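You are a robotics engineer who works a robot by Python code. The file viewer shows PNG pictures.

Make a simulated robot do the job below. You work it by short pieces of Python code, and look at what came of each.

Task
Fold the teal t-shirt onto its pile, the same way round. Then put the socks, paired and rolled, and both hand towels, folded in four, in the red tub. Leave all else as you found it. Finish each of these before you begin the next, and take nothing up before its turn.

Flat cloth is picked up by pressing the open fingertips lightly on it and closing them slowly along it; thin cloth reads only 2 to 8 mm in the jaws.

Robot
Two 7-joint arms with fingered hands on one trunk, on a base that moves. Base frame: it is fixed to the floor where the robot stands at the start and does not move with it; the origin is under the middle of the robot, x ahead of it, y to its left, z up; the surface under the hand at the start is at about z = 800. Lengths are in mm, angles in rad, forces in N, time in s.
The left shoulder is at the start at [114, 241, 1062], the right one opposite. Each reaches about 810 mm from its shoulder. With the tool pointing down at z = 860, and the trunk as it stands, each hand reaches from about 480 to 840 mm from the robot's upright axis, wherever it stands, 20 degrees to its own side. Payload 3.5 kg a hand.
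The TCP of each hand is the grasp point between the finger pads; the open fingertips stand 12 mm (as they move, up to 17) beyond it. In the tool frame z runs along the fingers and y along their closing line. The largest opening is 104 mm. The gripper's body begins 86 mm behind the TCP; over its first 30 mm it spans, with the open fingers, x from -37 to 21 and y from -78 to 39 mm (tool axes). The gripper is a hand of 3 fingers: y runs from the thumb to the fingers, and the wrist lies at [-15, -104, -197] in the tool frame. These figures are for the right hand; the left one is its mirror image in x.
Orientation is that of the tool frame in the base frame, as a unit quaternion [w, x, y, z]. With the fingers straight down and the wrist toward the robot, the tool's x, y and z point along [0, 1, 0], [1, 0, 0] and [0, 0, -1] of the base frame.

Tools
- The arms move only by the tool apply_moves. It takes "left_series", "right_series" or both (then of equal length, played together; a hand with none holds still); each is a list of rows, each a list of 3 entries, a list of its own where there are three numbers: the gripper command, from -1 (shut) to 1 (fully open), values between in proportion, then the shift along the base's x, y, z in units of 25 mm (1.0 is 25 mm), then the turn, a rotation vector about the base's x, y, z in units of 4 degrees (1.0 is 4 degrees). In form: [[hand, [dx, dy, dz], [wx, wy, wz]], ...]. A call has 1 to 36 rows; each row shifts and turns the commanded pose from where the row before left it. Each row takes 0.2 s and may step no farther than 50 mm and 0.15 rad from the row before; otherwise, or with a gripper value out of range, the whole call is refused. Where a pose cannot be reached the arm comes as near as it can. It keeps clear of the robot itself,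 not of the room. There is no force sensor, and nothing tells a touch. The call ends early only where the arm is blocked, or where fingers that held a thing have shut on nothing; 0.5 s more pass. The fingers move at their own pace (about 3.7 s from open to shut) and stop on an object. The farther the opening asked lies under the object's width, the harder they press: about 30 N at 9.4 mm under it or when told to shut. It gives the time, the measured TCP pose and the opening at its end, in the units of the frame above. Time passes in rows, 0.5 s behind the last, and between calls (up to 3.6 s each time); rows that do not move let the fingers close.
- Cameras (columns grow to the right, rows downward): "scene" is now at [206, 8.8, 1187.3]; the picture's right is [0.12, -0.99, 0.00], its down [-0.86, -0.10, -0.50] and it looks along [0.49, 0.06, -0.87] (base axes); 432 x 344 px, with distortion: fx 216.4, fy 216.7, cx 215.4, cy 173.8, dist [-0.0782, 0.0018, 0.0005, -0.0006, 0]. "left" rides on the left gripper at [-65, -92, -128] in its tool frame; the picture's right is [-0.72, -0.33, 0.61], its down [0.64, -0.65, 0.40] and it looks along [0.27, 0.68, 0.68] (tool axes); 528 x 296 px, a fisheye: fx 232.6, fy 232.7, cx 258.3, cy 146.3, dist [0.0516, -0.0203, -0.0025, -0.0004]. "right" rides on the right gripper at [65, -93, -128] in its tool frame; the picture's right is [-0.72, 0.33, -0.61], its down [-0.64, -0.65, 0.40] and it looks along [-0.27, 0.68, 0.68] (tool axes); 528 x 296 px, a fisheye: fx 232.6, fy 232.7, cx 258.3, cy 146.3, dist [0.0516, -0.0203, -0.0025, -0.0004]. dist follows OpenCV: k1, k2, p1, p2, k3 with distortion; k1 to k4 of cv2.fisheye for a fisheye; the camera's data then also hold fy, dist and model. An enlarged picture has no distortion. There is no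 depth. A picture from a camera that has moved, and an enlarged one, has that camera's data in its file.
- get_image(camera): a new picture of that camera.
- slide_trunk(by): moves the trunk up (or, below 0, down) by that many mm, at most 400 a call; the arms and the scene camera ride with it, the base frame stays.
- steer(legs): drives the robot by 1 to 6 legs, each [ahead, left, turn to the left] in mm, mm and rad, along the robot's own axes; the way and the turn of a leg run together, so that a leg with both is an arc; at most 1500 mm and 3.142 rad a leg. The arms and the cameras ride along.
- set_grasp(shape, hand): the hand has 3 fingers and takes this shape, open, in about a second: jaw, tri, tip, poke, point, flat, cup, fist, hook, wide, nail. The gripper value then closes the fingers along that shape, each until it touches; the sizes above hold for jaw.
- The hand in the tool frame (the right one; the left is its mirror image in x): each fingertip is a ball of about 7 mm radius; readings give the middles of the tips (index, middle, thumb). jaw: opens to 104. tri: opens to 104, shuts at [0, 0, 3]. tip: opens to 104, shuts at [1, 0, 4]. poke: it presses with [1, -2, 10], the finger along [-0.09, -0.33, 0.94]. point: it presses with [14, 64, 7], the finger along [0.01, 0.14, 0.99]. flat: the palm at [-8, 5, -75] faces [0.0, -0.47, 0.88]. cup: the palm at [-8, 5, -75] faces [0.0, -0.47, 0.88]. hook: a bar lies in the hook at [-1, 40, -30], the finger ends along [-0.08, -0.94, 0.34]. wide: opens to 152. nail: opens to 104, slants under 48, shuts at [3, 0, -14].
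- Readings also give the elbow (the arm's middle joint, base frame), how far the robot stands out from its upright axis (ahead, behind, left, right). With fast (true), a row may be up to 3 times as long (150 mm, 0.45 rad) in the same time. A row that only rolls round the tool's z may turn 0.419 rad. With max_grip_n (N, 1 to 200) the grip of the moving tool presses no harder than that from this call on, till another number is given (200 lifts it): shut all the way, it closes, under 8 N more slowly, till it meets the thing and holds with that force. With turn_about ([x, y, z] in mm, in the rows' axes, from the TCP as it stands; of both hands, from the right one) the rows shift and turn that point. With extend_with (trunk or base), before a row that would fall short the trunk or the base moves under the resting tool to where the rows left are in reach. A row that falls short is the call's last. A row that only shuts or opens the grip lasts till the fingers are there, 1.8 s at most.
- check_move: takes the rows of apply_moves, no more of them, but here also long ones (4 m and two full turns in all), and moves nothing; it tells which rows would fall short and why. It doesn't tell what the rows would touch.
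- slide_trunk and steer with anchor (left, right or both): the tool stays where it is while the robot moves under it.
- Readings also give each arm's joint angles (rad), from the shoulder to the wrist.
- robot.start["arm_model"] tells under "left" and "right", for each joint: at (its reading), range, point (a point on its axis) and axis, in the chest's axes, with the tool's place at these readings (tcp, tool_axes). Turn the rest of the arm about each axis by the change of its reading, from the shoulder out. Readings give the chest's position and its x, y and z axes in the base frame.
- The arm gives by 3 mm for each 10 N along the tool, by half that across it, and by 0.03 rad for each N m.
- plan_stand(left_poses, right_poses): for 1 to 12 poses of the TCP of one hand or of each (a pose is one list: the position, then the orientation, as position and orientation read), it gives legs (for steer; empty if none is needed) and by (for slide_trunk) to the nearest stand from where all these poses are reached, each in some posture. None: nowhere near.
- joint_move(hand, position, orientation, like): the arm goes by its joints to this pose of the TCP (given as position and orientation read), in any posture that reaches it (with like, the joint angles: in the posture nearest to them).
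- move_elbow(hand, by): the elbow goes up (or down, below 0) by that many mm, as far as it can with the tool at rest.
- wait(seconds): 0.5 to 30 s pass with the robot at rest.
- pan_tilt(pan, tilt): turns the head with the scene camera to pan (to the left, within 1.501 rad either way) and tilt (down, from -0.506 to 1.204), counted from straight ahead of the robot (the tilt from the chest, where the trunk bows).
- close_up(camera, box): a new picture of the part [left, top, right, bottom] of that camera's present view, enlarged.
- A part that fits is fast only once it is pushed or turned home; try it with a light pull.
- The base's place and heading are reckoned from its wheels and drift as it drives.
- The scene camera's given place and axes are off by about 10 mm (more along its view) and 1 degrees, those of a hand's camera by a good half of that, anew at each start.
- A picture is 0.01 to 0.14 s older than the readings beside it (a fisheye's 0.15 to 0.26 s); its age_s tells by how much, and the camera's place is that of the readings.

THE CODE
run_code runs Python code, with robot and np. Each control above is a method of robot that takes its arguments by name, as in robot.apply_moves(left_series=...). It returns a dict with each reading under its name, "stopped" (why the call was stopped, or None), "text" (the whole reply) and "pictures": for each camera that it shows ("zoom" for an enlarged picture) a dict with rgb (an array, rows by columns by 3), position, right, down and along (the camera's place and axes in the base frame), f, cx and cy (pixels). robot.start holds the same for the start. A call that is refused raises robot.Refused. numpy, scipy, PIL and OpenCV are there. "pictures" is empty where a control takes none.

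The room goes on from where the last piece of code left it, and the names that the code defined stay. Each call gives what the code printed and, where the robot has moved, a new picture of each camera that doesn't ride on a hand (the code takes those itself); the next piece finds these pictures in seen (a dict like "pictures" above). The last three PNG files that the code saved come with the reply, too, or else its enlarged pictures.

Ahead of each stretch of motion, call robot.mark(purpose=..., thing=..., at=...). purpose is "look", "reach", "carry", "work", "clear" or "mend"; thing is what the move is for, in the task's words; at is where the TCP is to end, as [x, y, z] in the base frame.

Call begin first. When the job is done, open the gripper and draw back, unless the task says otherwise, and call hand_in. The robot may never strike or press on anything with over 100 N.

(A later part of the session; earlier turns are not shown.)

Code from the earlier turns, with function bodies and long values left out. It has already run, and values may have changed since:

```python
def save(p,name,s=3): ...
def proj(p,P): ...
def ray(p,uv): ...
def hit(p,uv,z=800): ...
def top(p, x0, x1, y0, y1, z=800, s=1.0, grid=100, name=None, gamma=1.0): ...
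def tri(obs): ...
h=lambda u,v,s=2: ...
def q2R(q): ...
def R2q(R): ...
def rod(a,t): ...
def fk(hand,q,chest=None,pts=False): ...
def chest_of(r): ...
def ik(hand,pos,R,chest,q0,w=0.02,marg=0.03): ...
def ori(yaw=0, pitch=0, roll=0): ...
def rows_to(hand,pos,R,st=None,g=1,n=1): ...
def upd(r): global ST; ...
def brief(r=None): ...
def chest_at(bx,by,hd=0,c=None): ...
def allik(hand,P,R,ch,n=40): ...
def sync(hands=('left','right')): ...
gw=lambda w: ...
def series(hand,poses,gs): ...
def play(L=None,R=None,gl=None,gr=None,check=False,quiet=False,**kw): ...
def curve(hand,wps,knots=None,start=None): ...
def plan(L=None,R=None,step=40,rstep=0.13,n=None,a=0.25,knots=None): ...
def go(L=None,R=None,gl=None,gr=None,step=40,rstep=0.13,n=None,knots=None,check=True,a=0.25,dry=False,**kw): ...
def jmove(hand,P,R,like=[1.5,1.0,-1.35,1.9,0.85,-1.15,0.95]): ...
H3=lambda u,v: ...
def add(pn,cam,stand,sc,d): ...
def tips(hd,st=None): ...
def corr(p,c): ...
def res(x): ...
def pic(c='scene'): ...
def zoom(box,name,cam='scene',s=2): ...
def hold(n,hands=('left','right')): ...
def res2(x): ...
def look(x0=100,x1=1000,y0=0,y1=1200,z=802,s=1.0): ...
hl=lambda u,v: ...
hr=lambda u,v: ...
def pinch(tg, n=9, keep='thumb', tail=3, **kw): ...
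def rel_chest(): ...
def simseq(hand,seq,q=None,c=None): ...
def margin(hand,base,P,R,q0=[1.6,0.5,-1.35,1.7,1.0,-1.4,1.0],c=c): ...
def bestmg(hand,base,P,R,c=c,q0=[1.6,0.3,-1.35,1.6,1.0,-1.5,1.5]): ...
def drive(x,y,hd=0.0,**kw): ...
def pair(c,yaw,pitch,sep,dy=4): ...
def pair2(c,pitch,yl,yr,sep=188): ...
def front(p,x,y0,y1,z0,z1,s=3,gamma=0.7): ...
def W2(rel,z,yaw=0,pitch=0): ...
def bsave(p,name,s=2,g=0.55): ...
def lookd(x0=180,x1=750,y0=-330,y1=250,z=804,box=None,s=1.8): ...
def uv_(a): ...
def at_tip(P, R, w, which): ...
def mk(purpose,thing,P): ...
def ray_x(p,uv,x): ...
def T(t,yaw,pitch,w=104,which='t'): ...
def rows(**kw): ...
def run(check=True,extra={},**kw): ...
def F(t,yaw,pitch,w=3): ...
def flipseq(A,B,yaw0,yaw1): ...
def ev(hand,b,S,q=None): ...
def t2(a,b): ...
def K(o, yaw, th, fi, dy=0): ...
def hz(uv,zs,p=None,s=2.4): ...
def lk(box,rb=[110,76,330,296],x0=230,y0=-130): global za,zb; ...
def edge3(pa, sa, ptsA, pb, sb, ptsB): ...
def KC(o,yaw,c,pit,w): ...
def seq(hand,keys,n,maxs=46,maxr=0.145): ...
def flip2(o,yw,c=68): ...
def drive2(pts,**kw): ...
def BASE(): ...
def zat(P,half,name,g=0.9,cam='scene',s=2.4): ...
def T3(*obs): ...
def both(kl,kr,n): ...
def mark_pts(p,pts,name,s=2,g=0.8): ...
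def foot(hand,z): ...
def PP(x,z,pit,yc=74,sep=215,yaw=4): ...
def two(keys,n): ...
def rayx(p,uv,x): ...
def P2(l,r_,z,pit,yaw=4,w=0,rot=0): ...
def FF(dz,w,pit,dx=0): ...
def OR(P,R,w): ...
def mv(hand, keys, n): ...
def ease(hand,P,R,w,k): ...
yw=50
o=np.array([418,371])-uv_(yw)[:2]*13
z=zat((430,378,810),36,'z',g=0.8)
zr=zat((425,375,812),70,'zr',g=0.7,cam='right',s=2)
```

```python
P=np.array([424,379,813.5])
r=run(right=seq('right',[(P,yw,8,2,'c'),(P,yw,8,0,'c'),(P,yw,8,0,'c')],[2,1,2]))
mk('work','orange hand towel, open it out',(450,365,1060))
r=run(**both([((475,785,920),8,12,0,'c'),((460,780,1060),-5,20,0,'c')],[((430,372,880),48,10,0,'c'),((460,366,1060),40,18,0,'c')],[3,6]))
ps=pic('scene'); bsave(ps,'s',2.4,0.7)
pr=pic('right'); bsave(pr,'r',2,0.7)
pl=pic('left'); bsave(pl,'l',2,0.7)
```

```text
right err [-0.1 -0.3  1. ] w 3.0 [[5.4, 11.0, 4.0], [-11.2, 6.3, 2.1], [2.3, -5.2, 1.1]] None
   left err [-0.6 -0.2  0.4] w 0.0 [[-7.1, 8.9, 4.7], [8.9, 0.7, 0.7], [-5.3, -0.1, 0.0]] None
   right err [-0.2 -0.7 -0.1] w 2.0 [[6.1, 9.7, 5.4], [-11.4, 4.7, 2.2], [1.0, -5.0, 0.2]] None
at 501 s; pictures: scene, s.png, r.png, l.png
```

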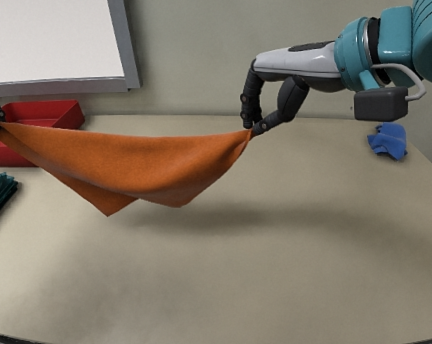

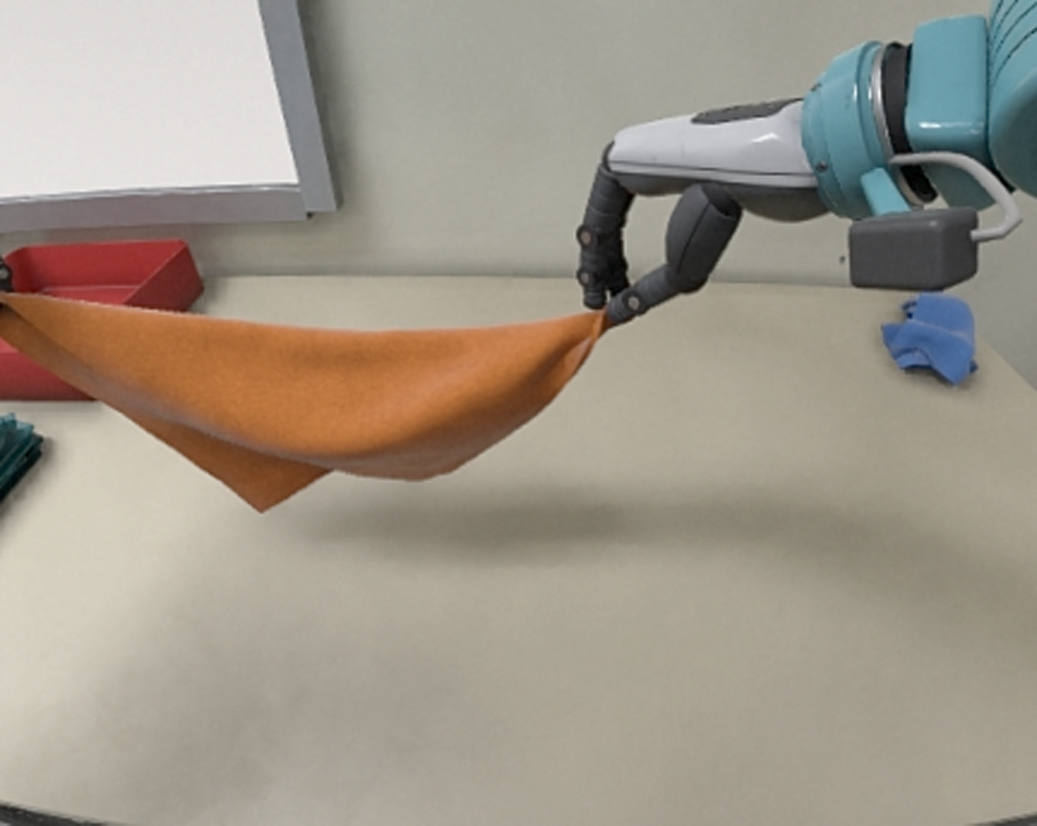

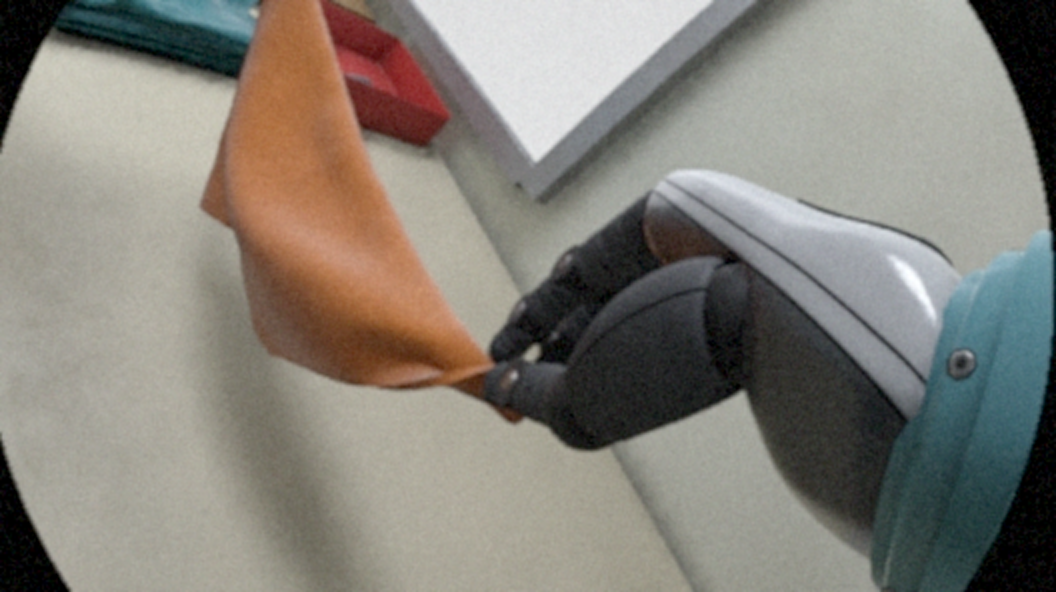

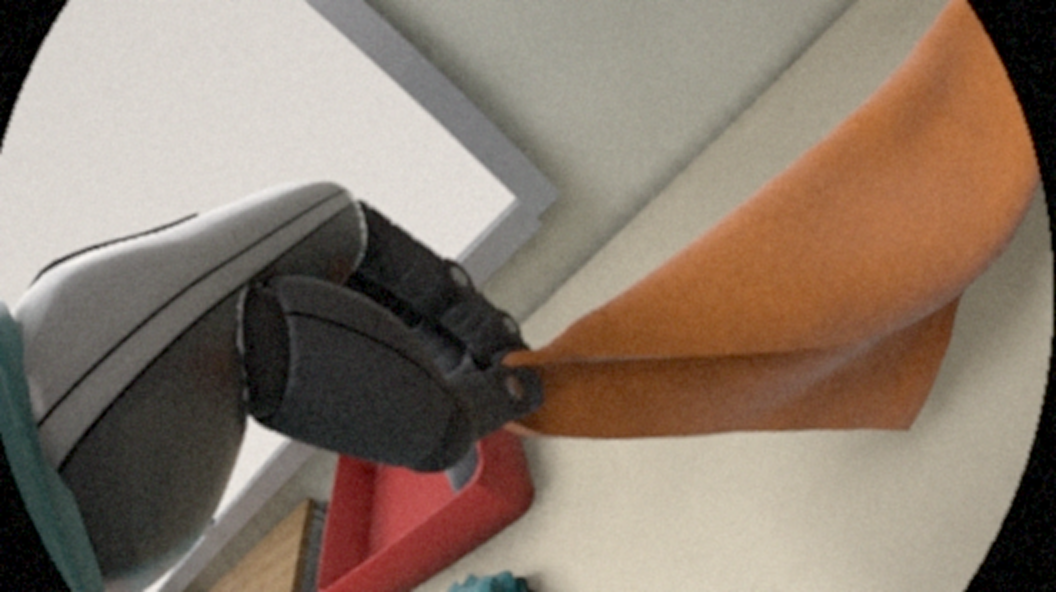

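```python
z=zoom([90,130,250,258],'z0',cam='scene',s=1); bsave(z,'z',2.4,0.6)
zr=zoom([80,90,230,240],'z0',cam='right',s=1); bsave(zr,'zr',2,0.6)
ps=pic('scene');pr=pic('right')
T3((ps,2.4,(262,511)),(pr,2,(201,207)));T3((ps,2.4,(425,479)),(pr,2,(272,353)))
```

```text
[455.6 646.9 851.2] [0.6 0.6]
[500.1 506.7 840.8] [4. 4.]
at 502 s; pictures: z.png, z0.png, zr.png
```

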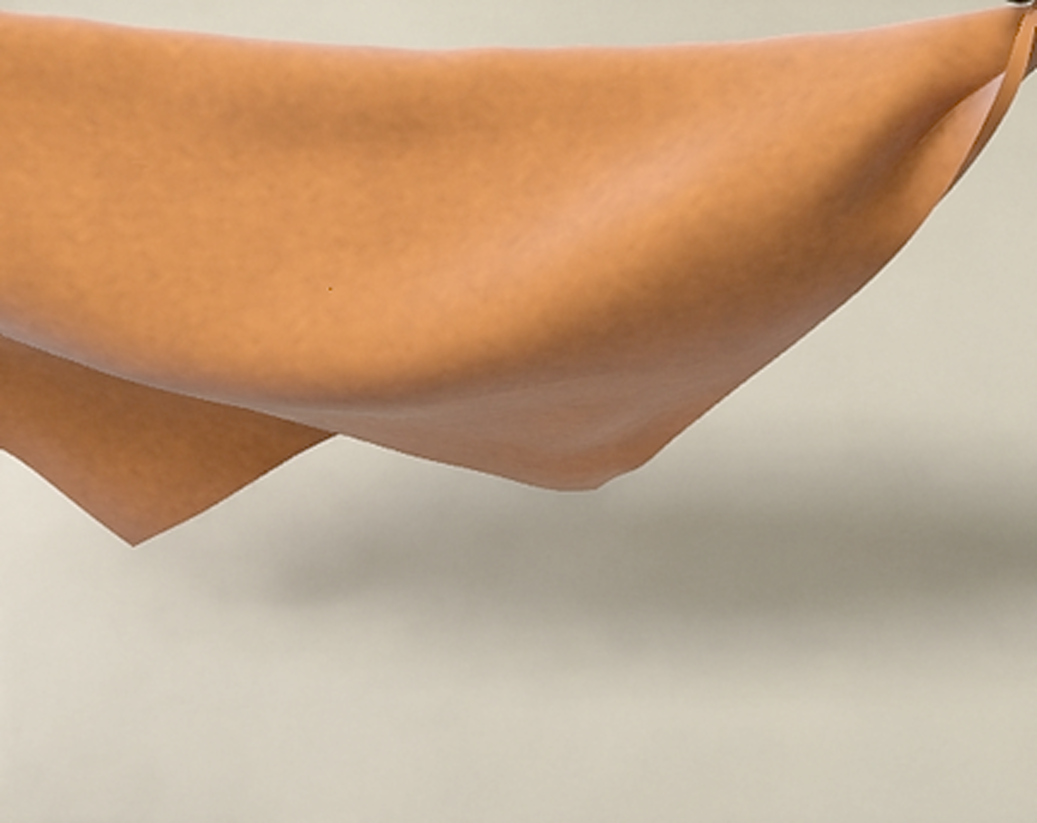

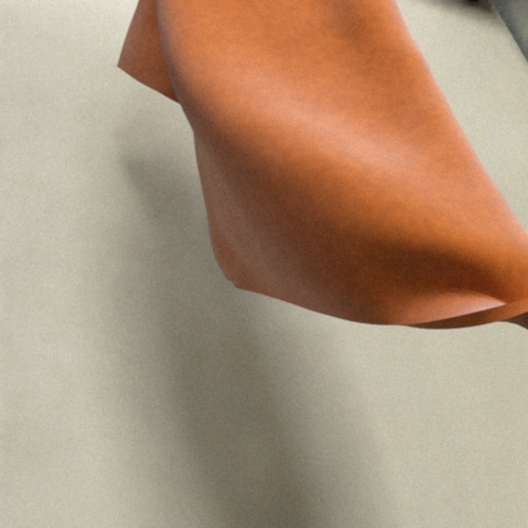

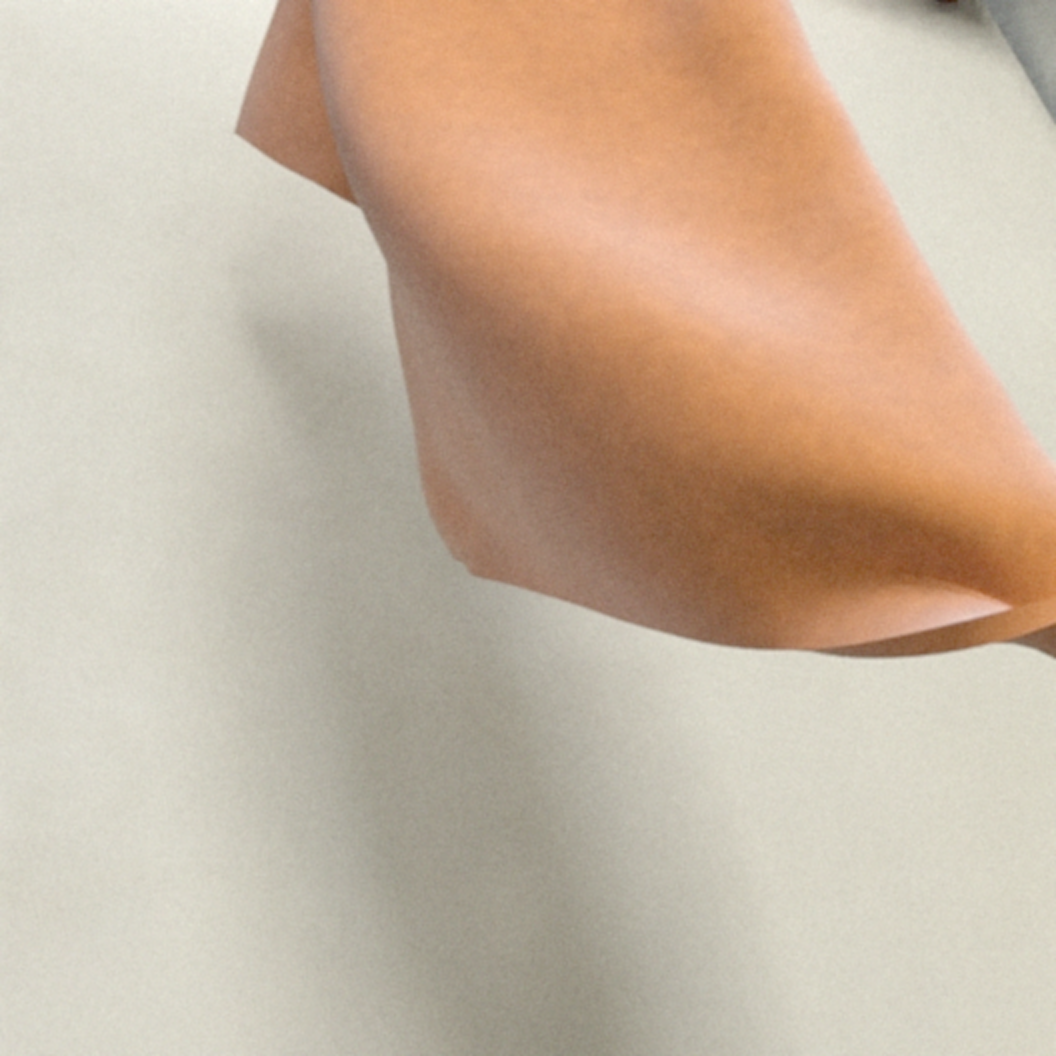

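```python
mk('work','orange hand towel, lay it down opened',(715,368,860))
path=[(485,1016,38,18),(570,998,32,19),(645,935,26,20),(718,860,20,20)]
kl=[((x,780,z),-8,p,0,'c') for x,z,yw_,p in path]; kr=[((x,368,z),yw_,p,0,'c') for x,z,yw_,p in path]
r=run(**both(kl,kr,[2,3,3,3]))
ps=pic('scene'); bsave(ps,'s',2.4,0.8)
z=zat((570,560,810),110,'z',g=0.8)
```

```text
left err [-0.6 -0.3  0.4] w 0.0 [[-7.1, 8.9, 4.7], [8.9, 0.7, 0.7], [-5.3, -0.1, 0.0]] None
   right err [ 0.  -0.8  0.3] w 1.5 [[6.0, 11.3, 5.3], [-12.9, 5.6, 3.1], [1.0, -5.0, 0.2]] None
at 505 s; pictures: scene, s.png, z0.png, z.png
```

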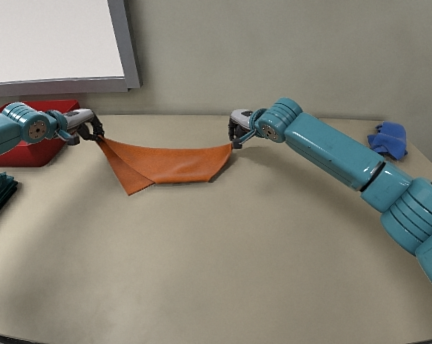

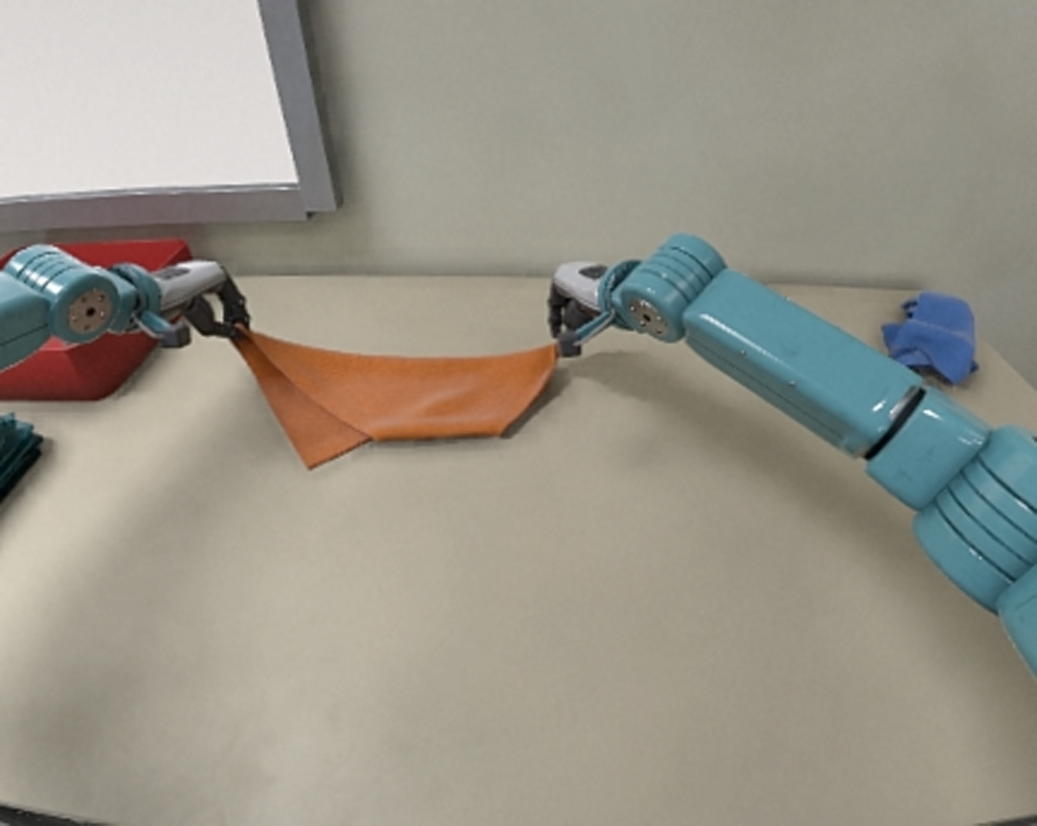

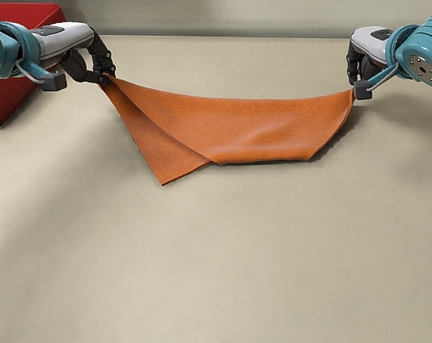

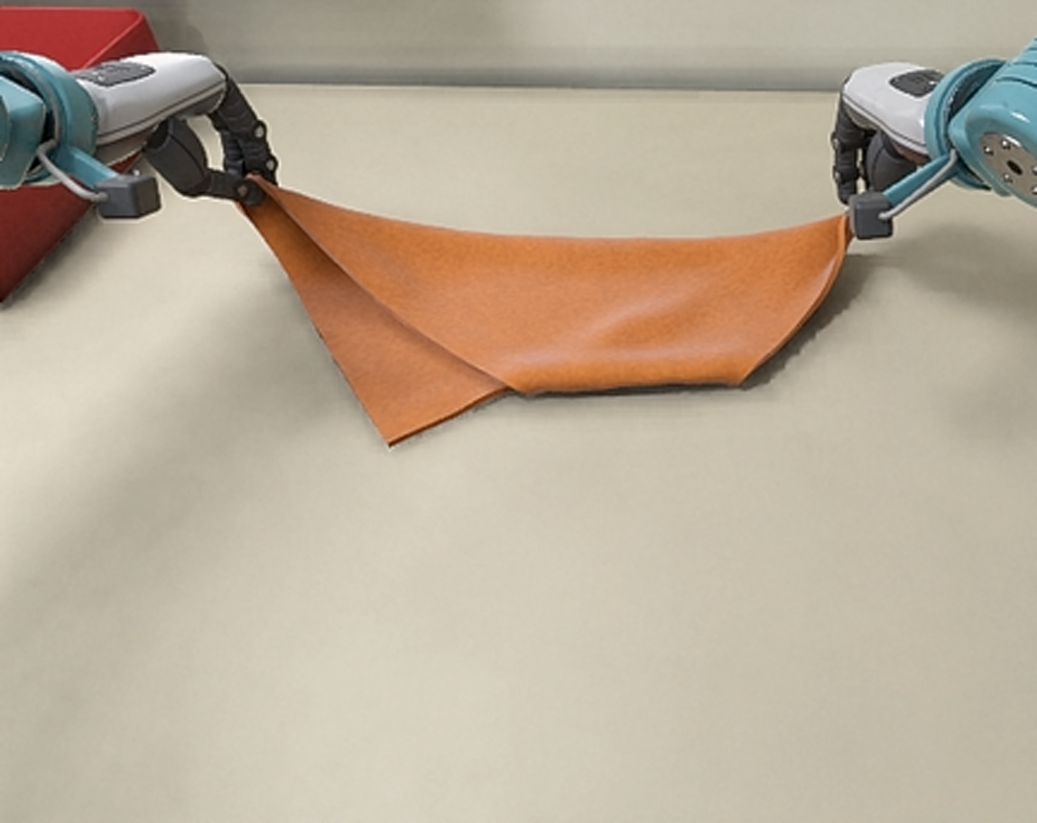

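```python
mk('mend','orange hand towel, free the tucked tip',(640,366,1060))
path=[(690,940,22,26),(640,1060,24,36)]
kl=[((x,782,z),-8,p,0,'c') for x,z,yw_,p in path]; kr=[((x,364,z),yw_,p,0,'c') for x,z,yw_,p in path]
r=run(**both(kl,kr,[3,4]))
ps=pic('scene'); bsave(ps,'s',2.4,0.7)
pr=pic('right'); bsave(pr,'r',2,0.7)
pl=pic('left'); bsave(pl,'l',2,0.7)
```

```text
left err [-0.4  0.   0.8] w 0.0 [[-7.1, 8.9, 4.7], [8.9, 0.7, 0.7], [-5.3, -0.1, 0.0]] None
   right err [-0.2 -0.6  0.5] w 1.5 [[6.0, 11.3, 5.3], [-12.9, 5.6, 3.1], [0.9, -4.2, 0.4]] None
at 508 s; pictures: scene, s.png, r.png, l.png
```

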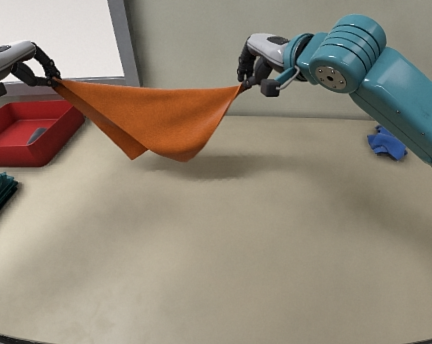

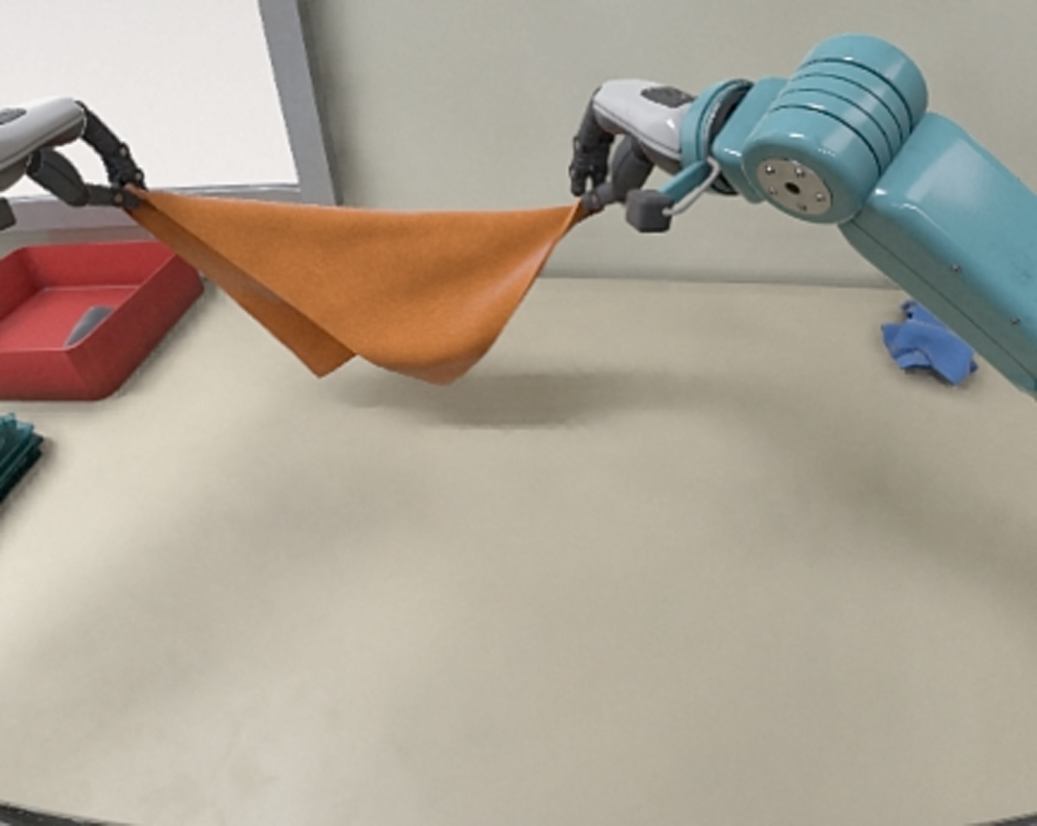

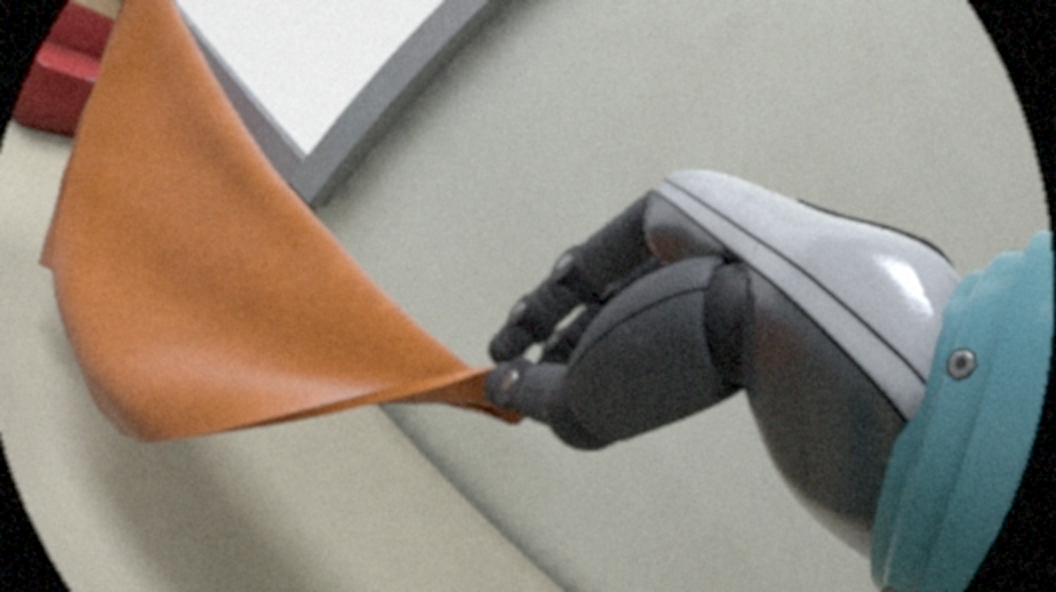

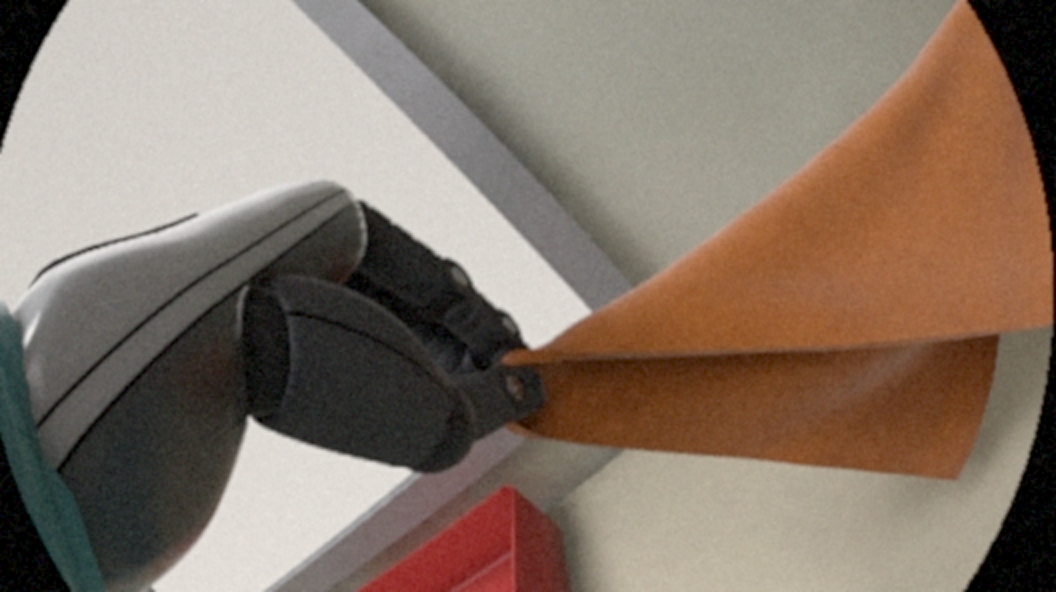

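```python
ps=pic('scene');pr=pic('right');pl=pic('left')
bsave(ps,'s',2.4,0.7);bsave(pr,'r',2,0.7);bsave(pl,'l',2,0.7)
T3((ps,2.4,(321,377)),(pr,2,(40,263)),(pl,2,(958,479)))
edge3(pl,2,[(900,473),(820,466),(720,457),(620,447)],ps,2.4,[(321,377),(260,325),(200,272),(140,222),(128,208)])
edge3(pl,2,[(975,440),(990,385),(997,340)],ps,2.4,[(321,377),(357,355)])
```

```text
[630.7 648.8 855.3] [7.3 4.9 4.1]
(900, 473) [658.8 672.8 863.9] 0.1
(820, 466) [651.2 710.9 929.8] 0.2
(720, 457) [651.4 743.2 976.8] 0.2
(620, 447) [ 648.9  769.1 1014.5] 0.2
(975, 440) [631.8 633.5 866. ] 0.2
(990, 385) [638.2 607.2 879.8] 0.2
(997, 340) [636.2 593.4 894.3] 5.6
at 509 s; pictures: s.png, r.png, l.png
```

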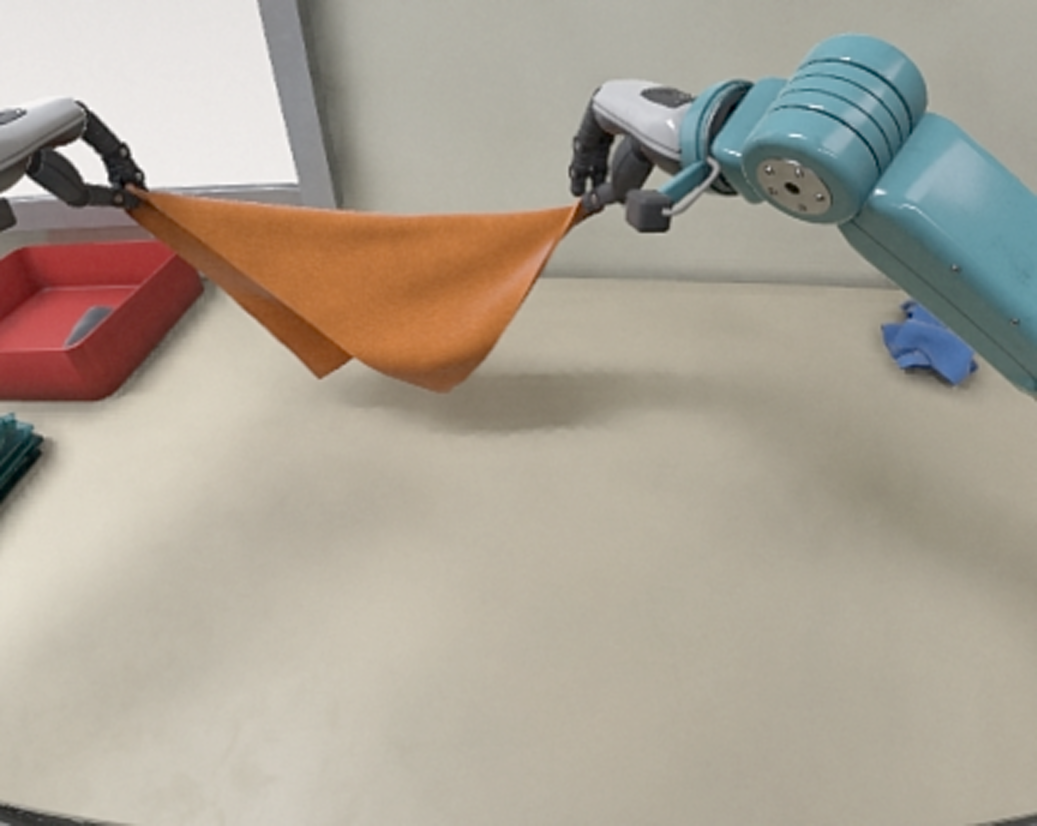

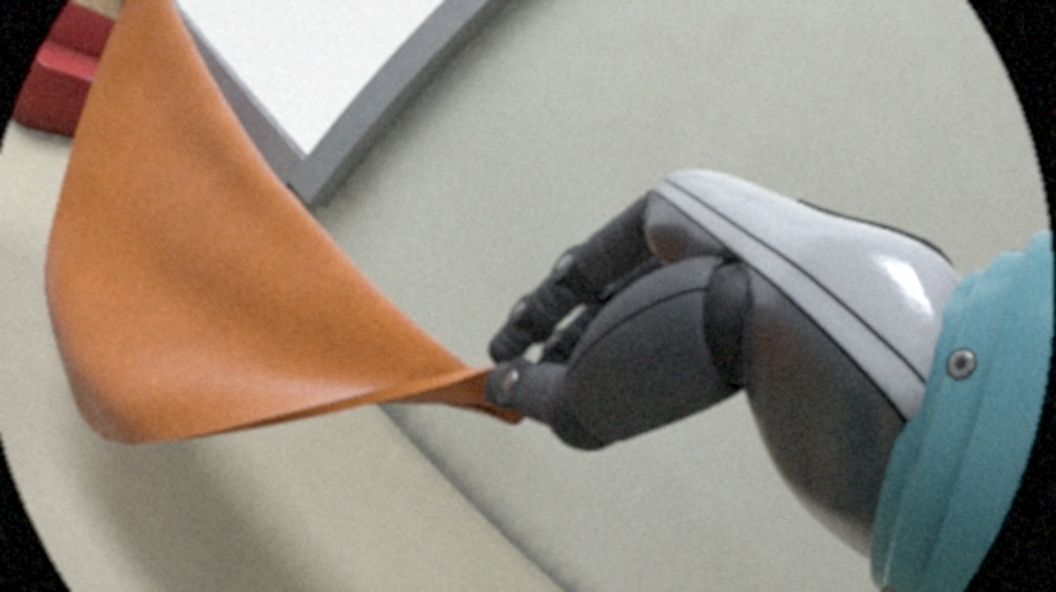

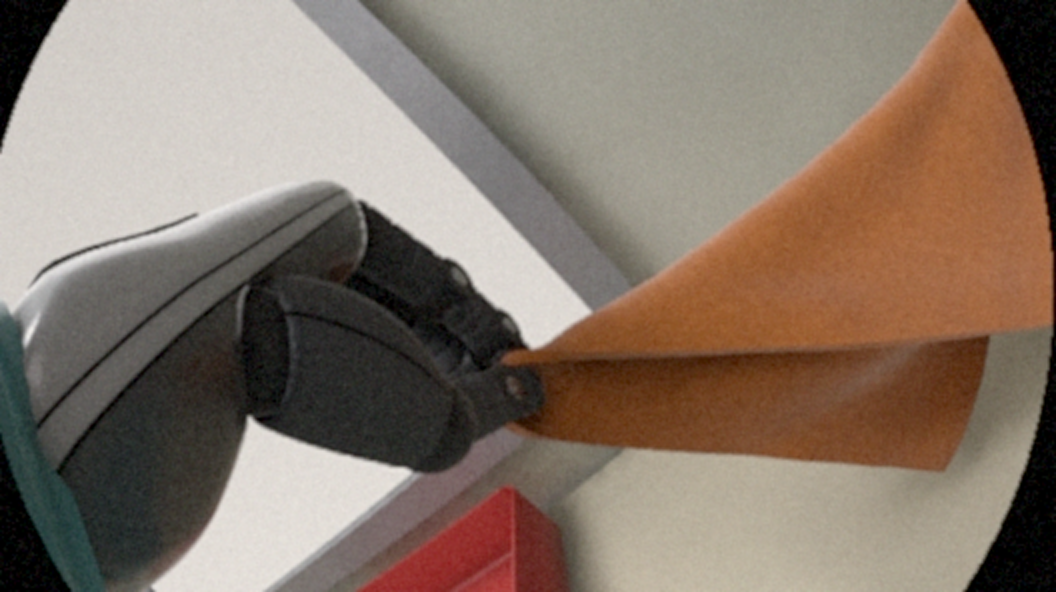

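```python
mk('work','orange hand towel, lay it down opened',(430,366,862))
path=[(650,1022,24,36),(606,1006,26,34),(562,988,28,31),(522,962,31,27),(486,930,34,22),(455,896,37,17),(432,862,40,12)]
kl=[((x,781,z),-8,p,0,'c') for x,z,yw_,p in path]; kr=[((x,365,z),yw_,p,0,'c') for x,z,yw_,p in path]
kk=both(kl,kr,[2,1,1,1,1,1,1]); print(len(kk['left'][0]))
def lin(hand,keys):
    return [(np.array(k[0],float),ori(k[1],k[2])) for k in keys],[-1.0]*len(keys)
pre=[((645,781,1041),-8,36,0,'c')]; prr=[((645,365,1041),24,36,0,'c')]
r=run(left=lin('left',pre+kl),right=lin('right',prr+kr))
ps=pic('scene'); bsave(ps,'s',2.4,0.8)
z=zat((540,570,810),120,'z',g=0.8)
```

```text
13
   left err [-1.2 -0.2  0.3] w 0.0 [[-7.1, 8.9, 4.7], [8.9, 0.7, 0.7], [-5.3, -0.1, 0.0]] None
   right err [-0.7 -1.1  0. ] w 1.0 [[6.0, 9.7, 5.1], [-12.1, 4.3, 1.7], [2.3, -5.4, 0.3]] None
at 511 s; pictures: scene, s.png, z0.png, z.png
```

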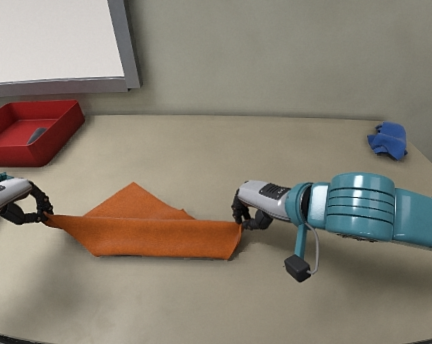

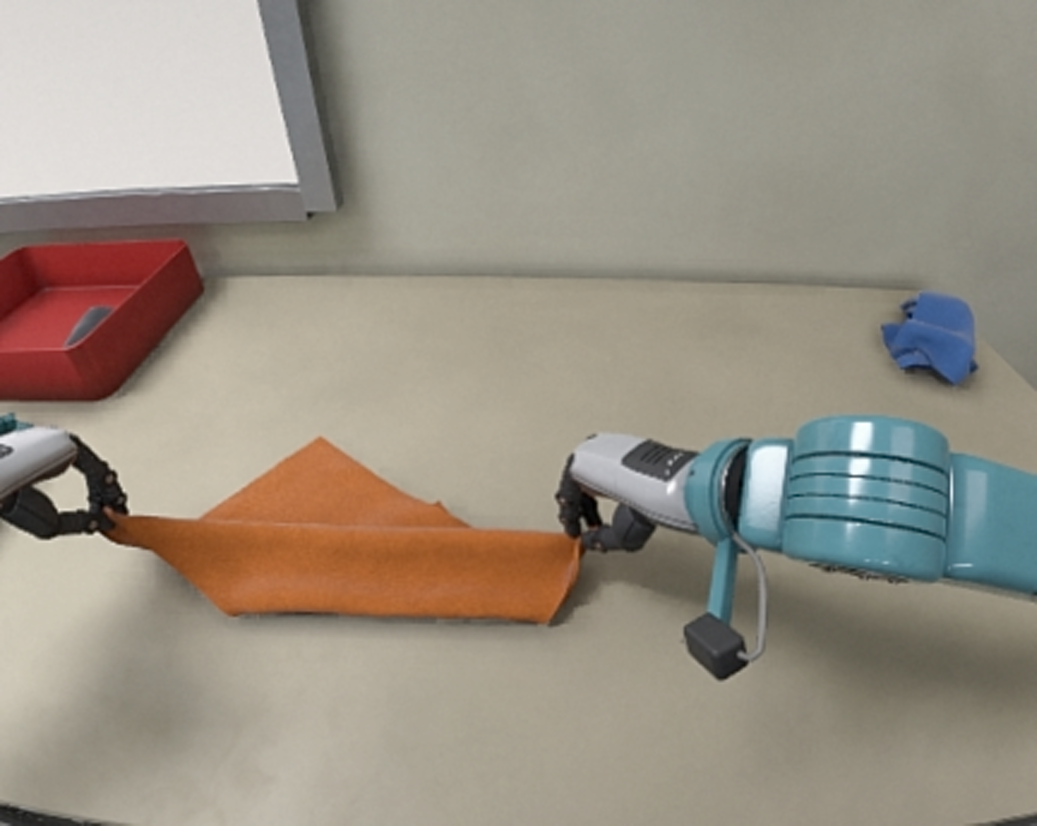

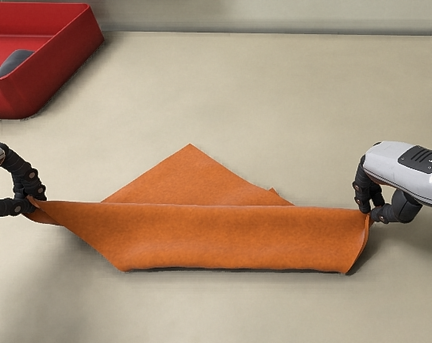

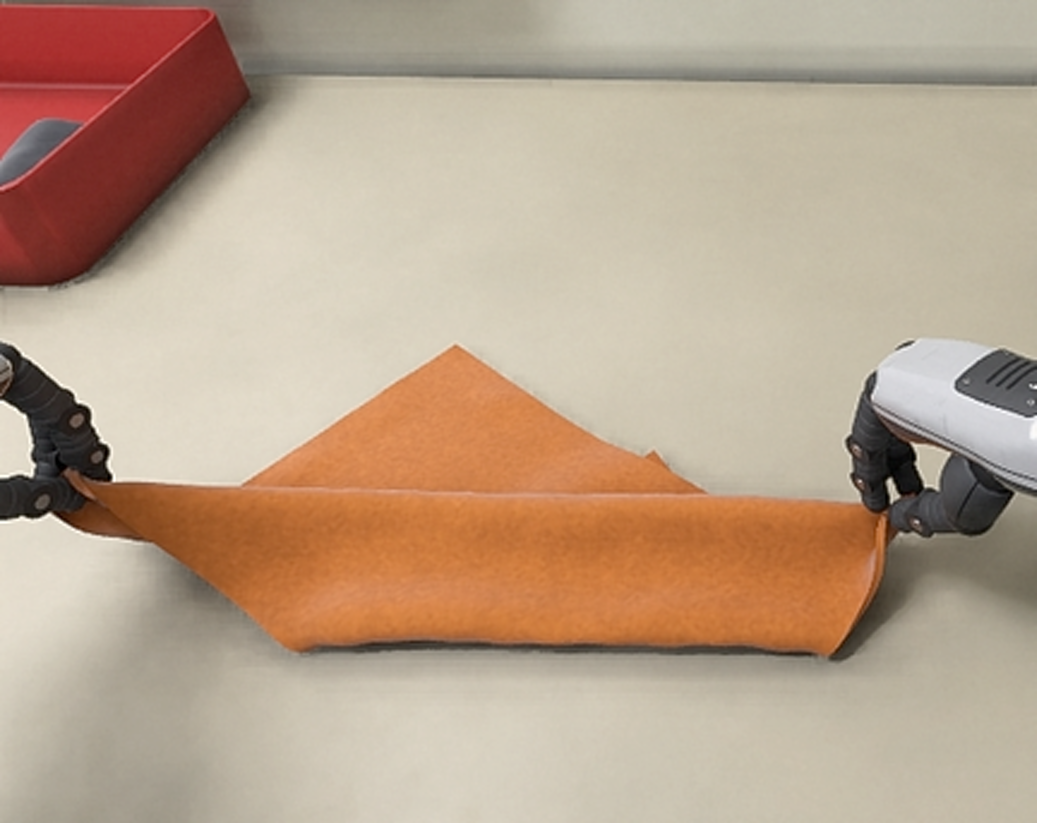

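```python
C_=hit(z,np.array((456,345))/2.4,804.5)[0]; E1=hit(z,np.array((600,438))/2.4,805)[0]; E2=hit(z,np.array((300,447))/2.4,805)[0]
print(C_.round(1),E1.round(1),E2.round(1), np.degrees(np.arctan2(*(E1-C_)[[1,0]])), np.degrees(np.arctan2(*(E2-C_)[[1,0]])))
mk('clear','orange hand towel, first corner',(440,781,890))
r=run(left=seq('left',[((432,778,842),-8,10,4,'c'),((428,778,842),-8,10,26,'c'),((445,775,892),-12,10,30,'c')],[2,4,2]))
yw=-35
mk('reach','orange hand towel, corner',(565,640,860))
tgt=C_[:2]+uv_(-125)[:2]*18-uv_(yw)[:2]*25
r=run(left=ease('left',(tgt[0],tgt[1],860),ori(yw,2),26,6))
z=zat((570,640,805),45,'z',g=0.8)
zl=zat((580,640,805),80,'zl',g=0.7,cam='left',s=2)
```

```text
[594.2 645.3 804.5] [515.7 533.8 805. ] [505.1 713.6 805. ] -125.14213417805372 142.52638338431913
   left err [-0.5 -0.6  0.9] w 29.0 [[-5.5, 22.7, 4.6], [11.2, 22.7, 4.0], [0.3, -22.9, 2.5]] None
   left err [-0.8 -1.2  0.4] w 26.5 [[-6.1, 20.4, 3.6], [10.8, 19.5, 3.6], [-0.2, -21.4, 3.2]] None
at 515 s; pictures: scene, z.png, z0.png, zl.png
```

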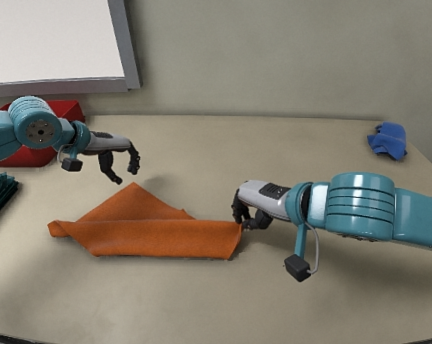

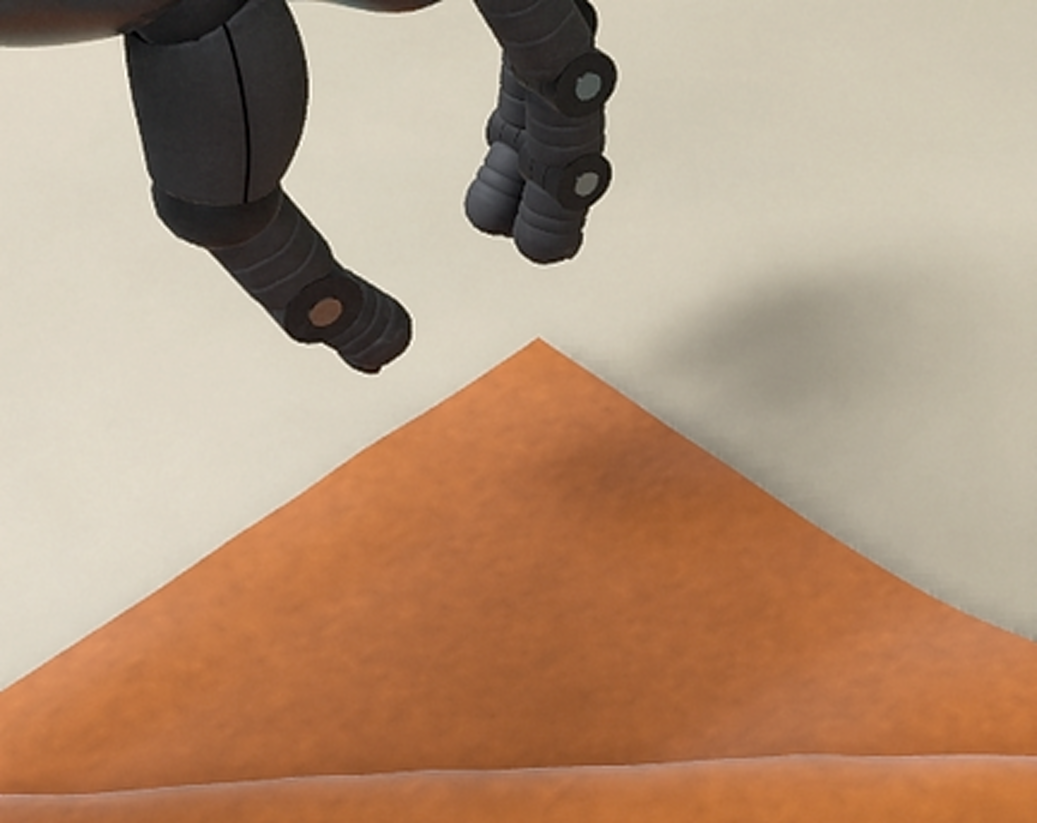

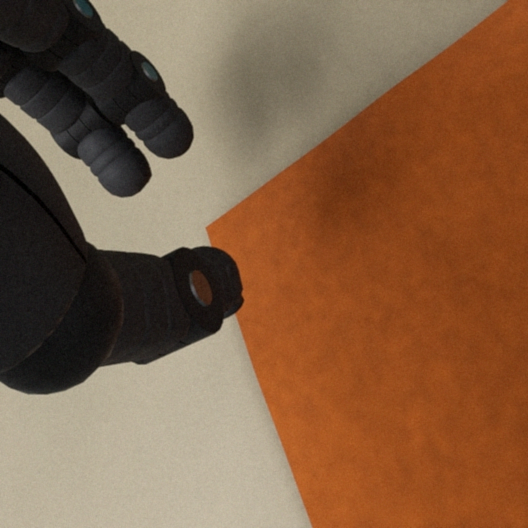

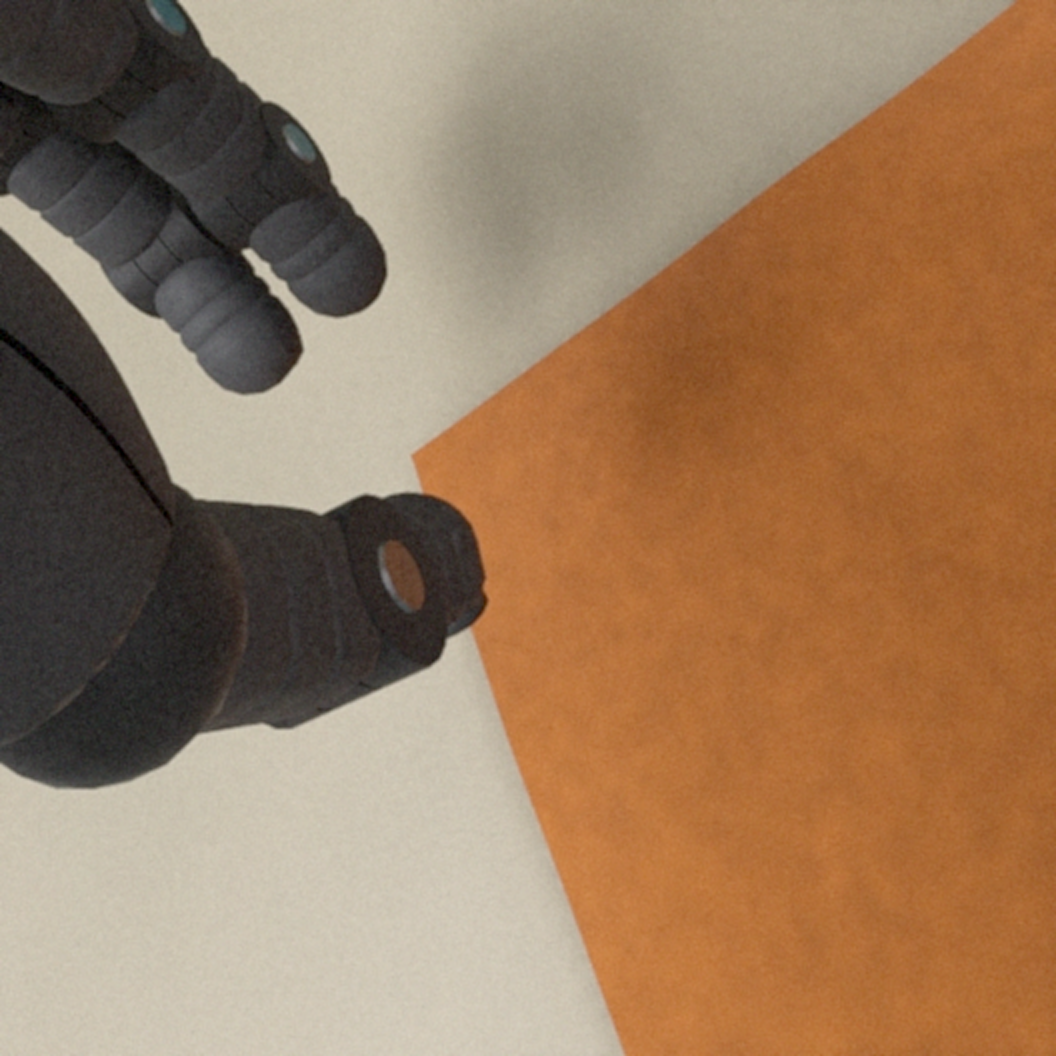

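```python
Cl=hit(zl,np.array((411,456))/2,805)[0]; Cs=hit(z,np.array((539,338))/2.4,805)[0]; El=hit(zl,np.array((1015,0))/2,805)[0]
print(Cl.round(1),Cs.round(1),np.degrees(np.arctan2(*(El-Cl)[[1,0]])))
Cc=0.7*Cl[:2]+0.3*Cs[:2]
yw=-35; o=Cc+uv_(-125)[:2]*19-uv_(yw)[:2]*44
r=run(left=seq('left',[K(o,yw,(0,24),(41,23)),K(o,yw,(0,9.8),(41,8.8))],[3,3]))
print(tips('left').round(1))
r=run(left=seq('left',[K(o,yw,(7,9.3),(38,9))],[4]))
print(tips('left').round(1))
z=zat((570,640,810),36,'z',g=0.8)
zl=zat((570,640,812),70,'zl',g=0.7,cam='left',s=2)
```

```text
[596.2 645.5 805. ] [594.8 645.6 805. ] -125.70177266014242
   left err [-0.4 -0.4  2. ] w 26.5 [[-6.1, 20.4, 3.6], [10.8, 19.5, 3.6], [-0.2, -21.4, 3.2]] None
[[578.4 626.3 811.3]
 [587.4 640.7 811.3]
 [547.6 655.1 811.5]]
   left err [-0.6 -0.8  2.3] w 13.2 [[-6.3, 11.4, 2.3], [10.8, 11.4, 1.9], [-1.0, -5.2, 0.2]] None
[[572.4 629.8 812.9]
 [582.2 643.8 813.3]
 [561.8 643.7 814.6]]
at 519 s; pictures: scene, z.png, z0.png, zl.png
```

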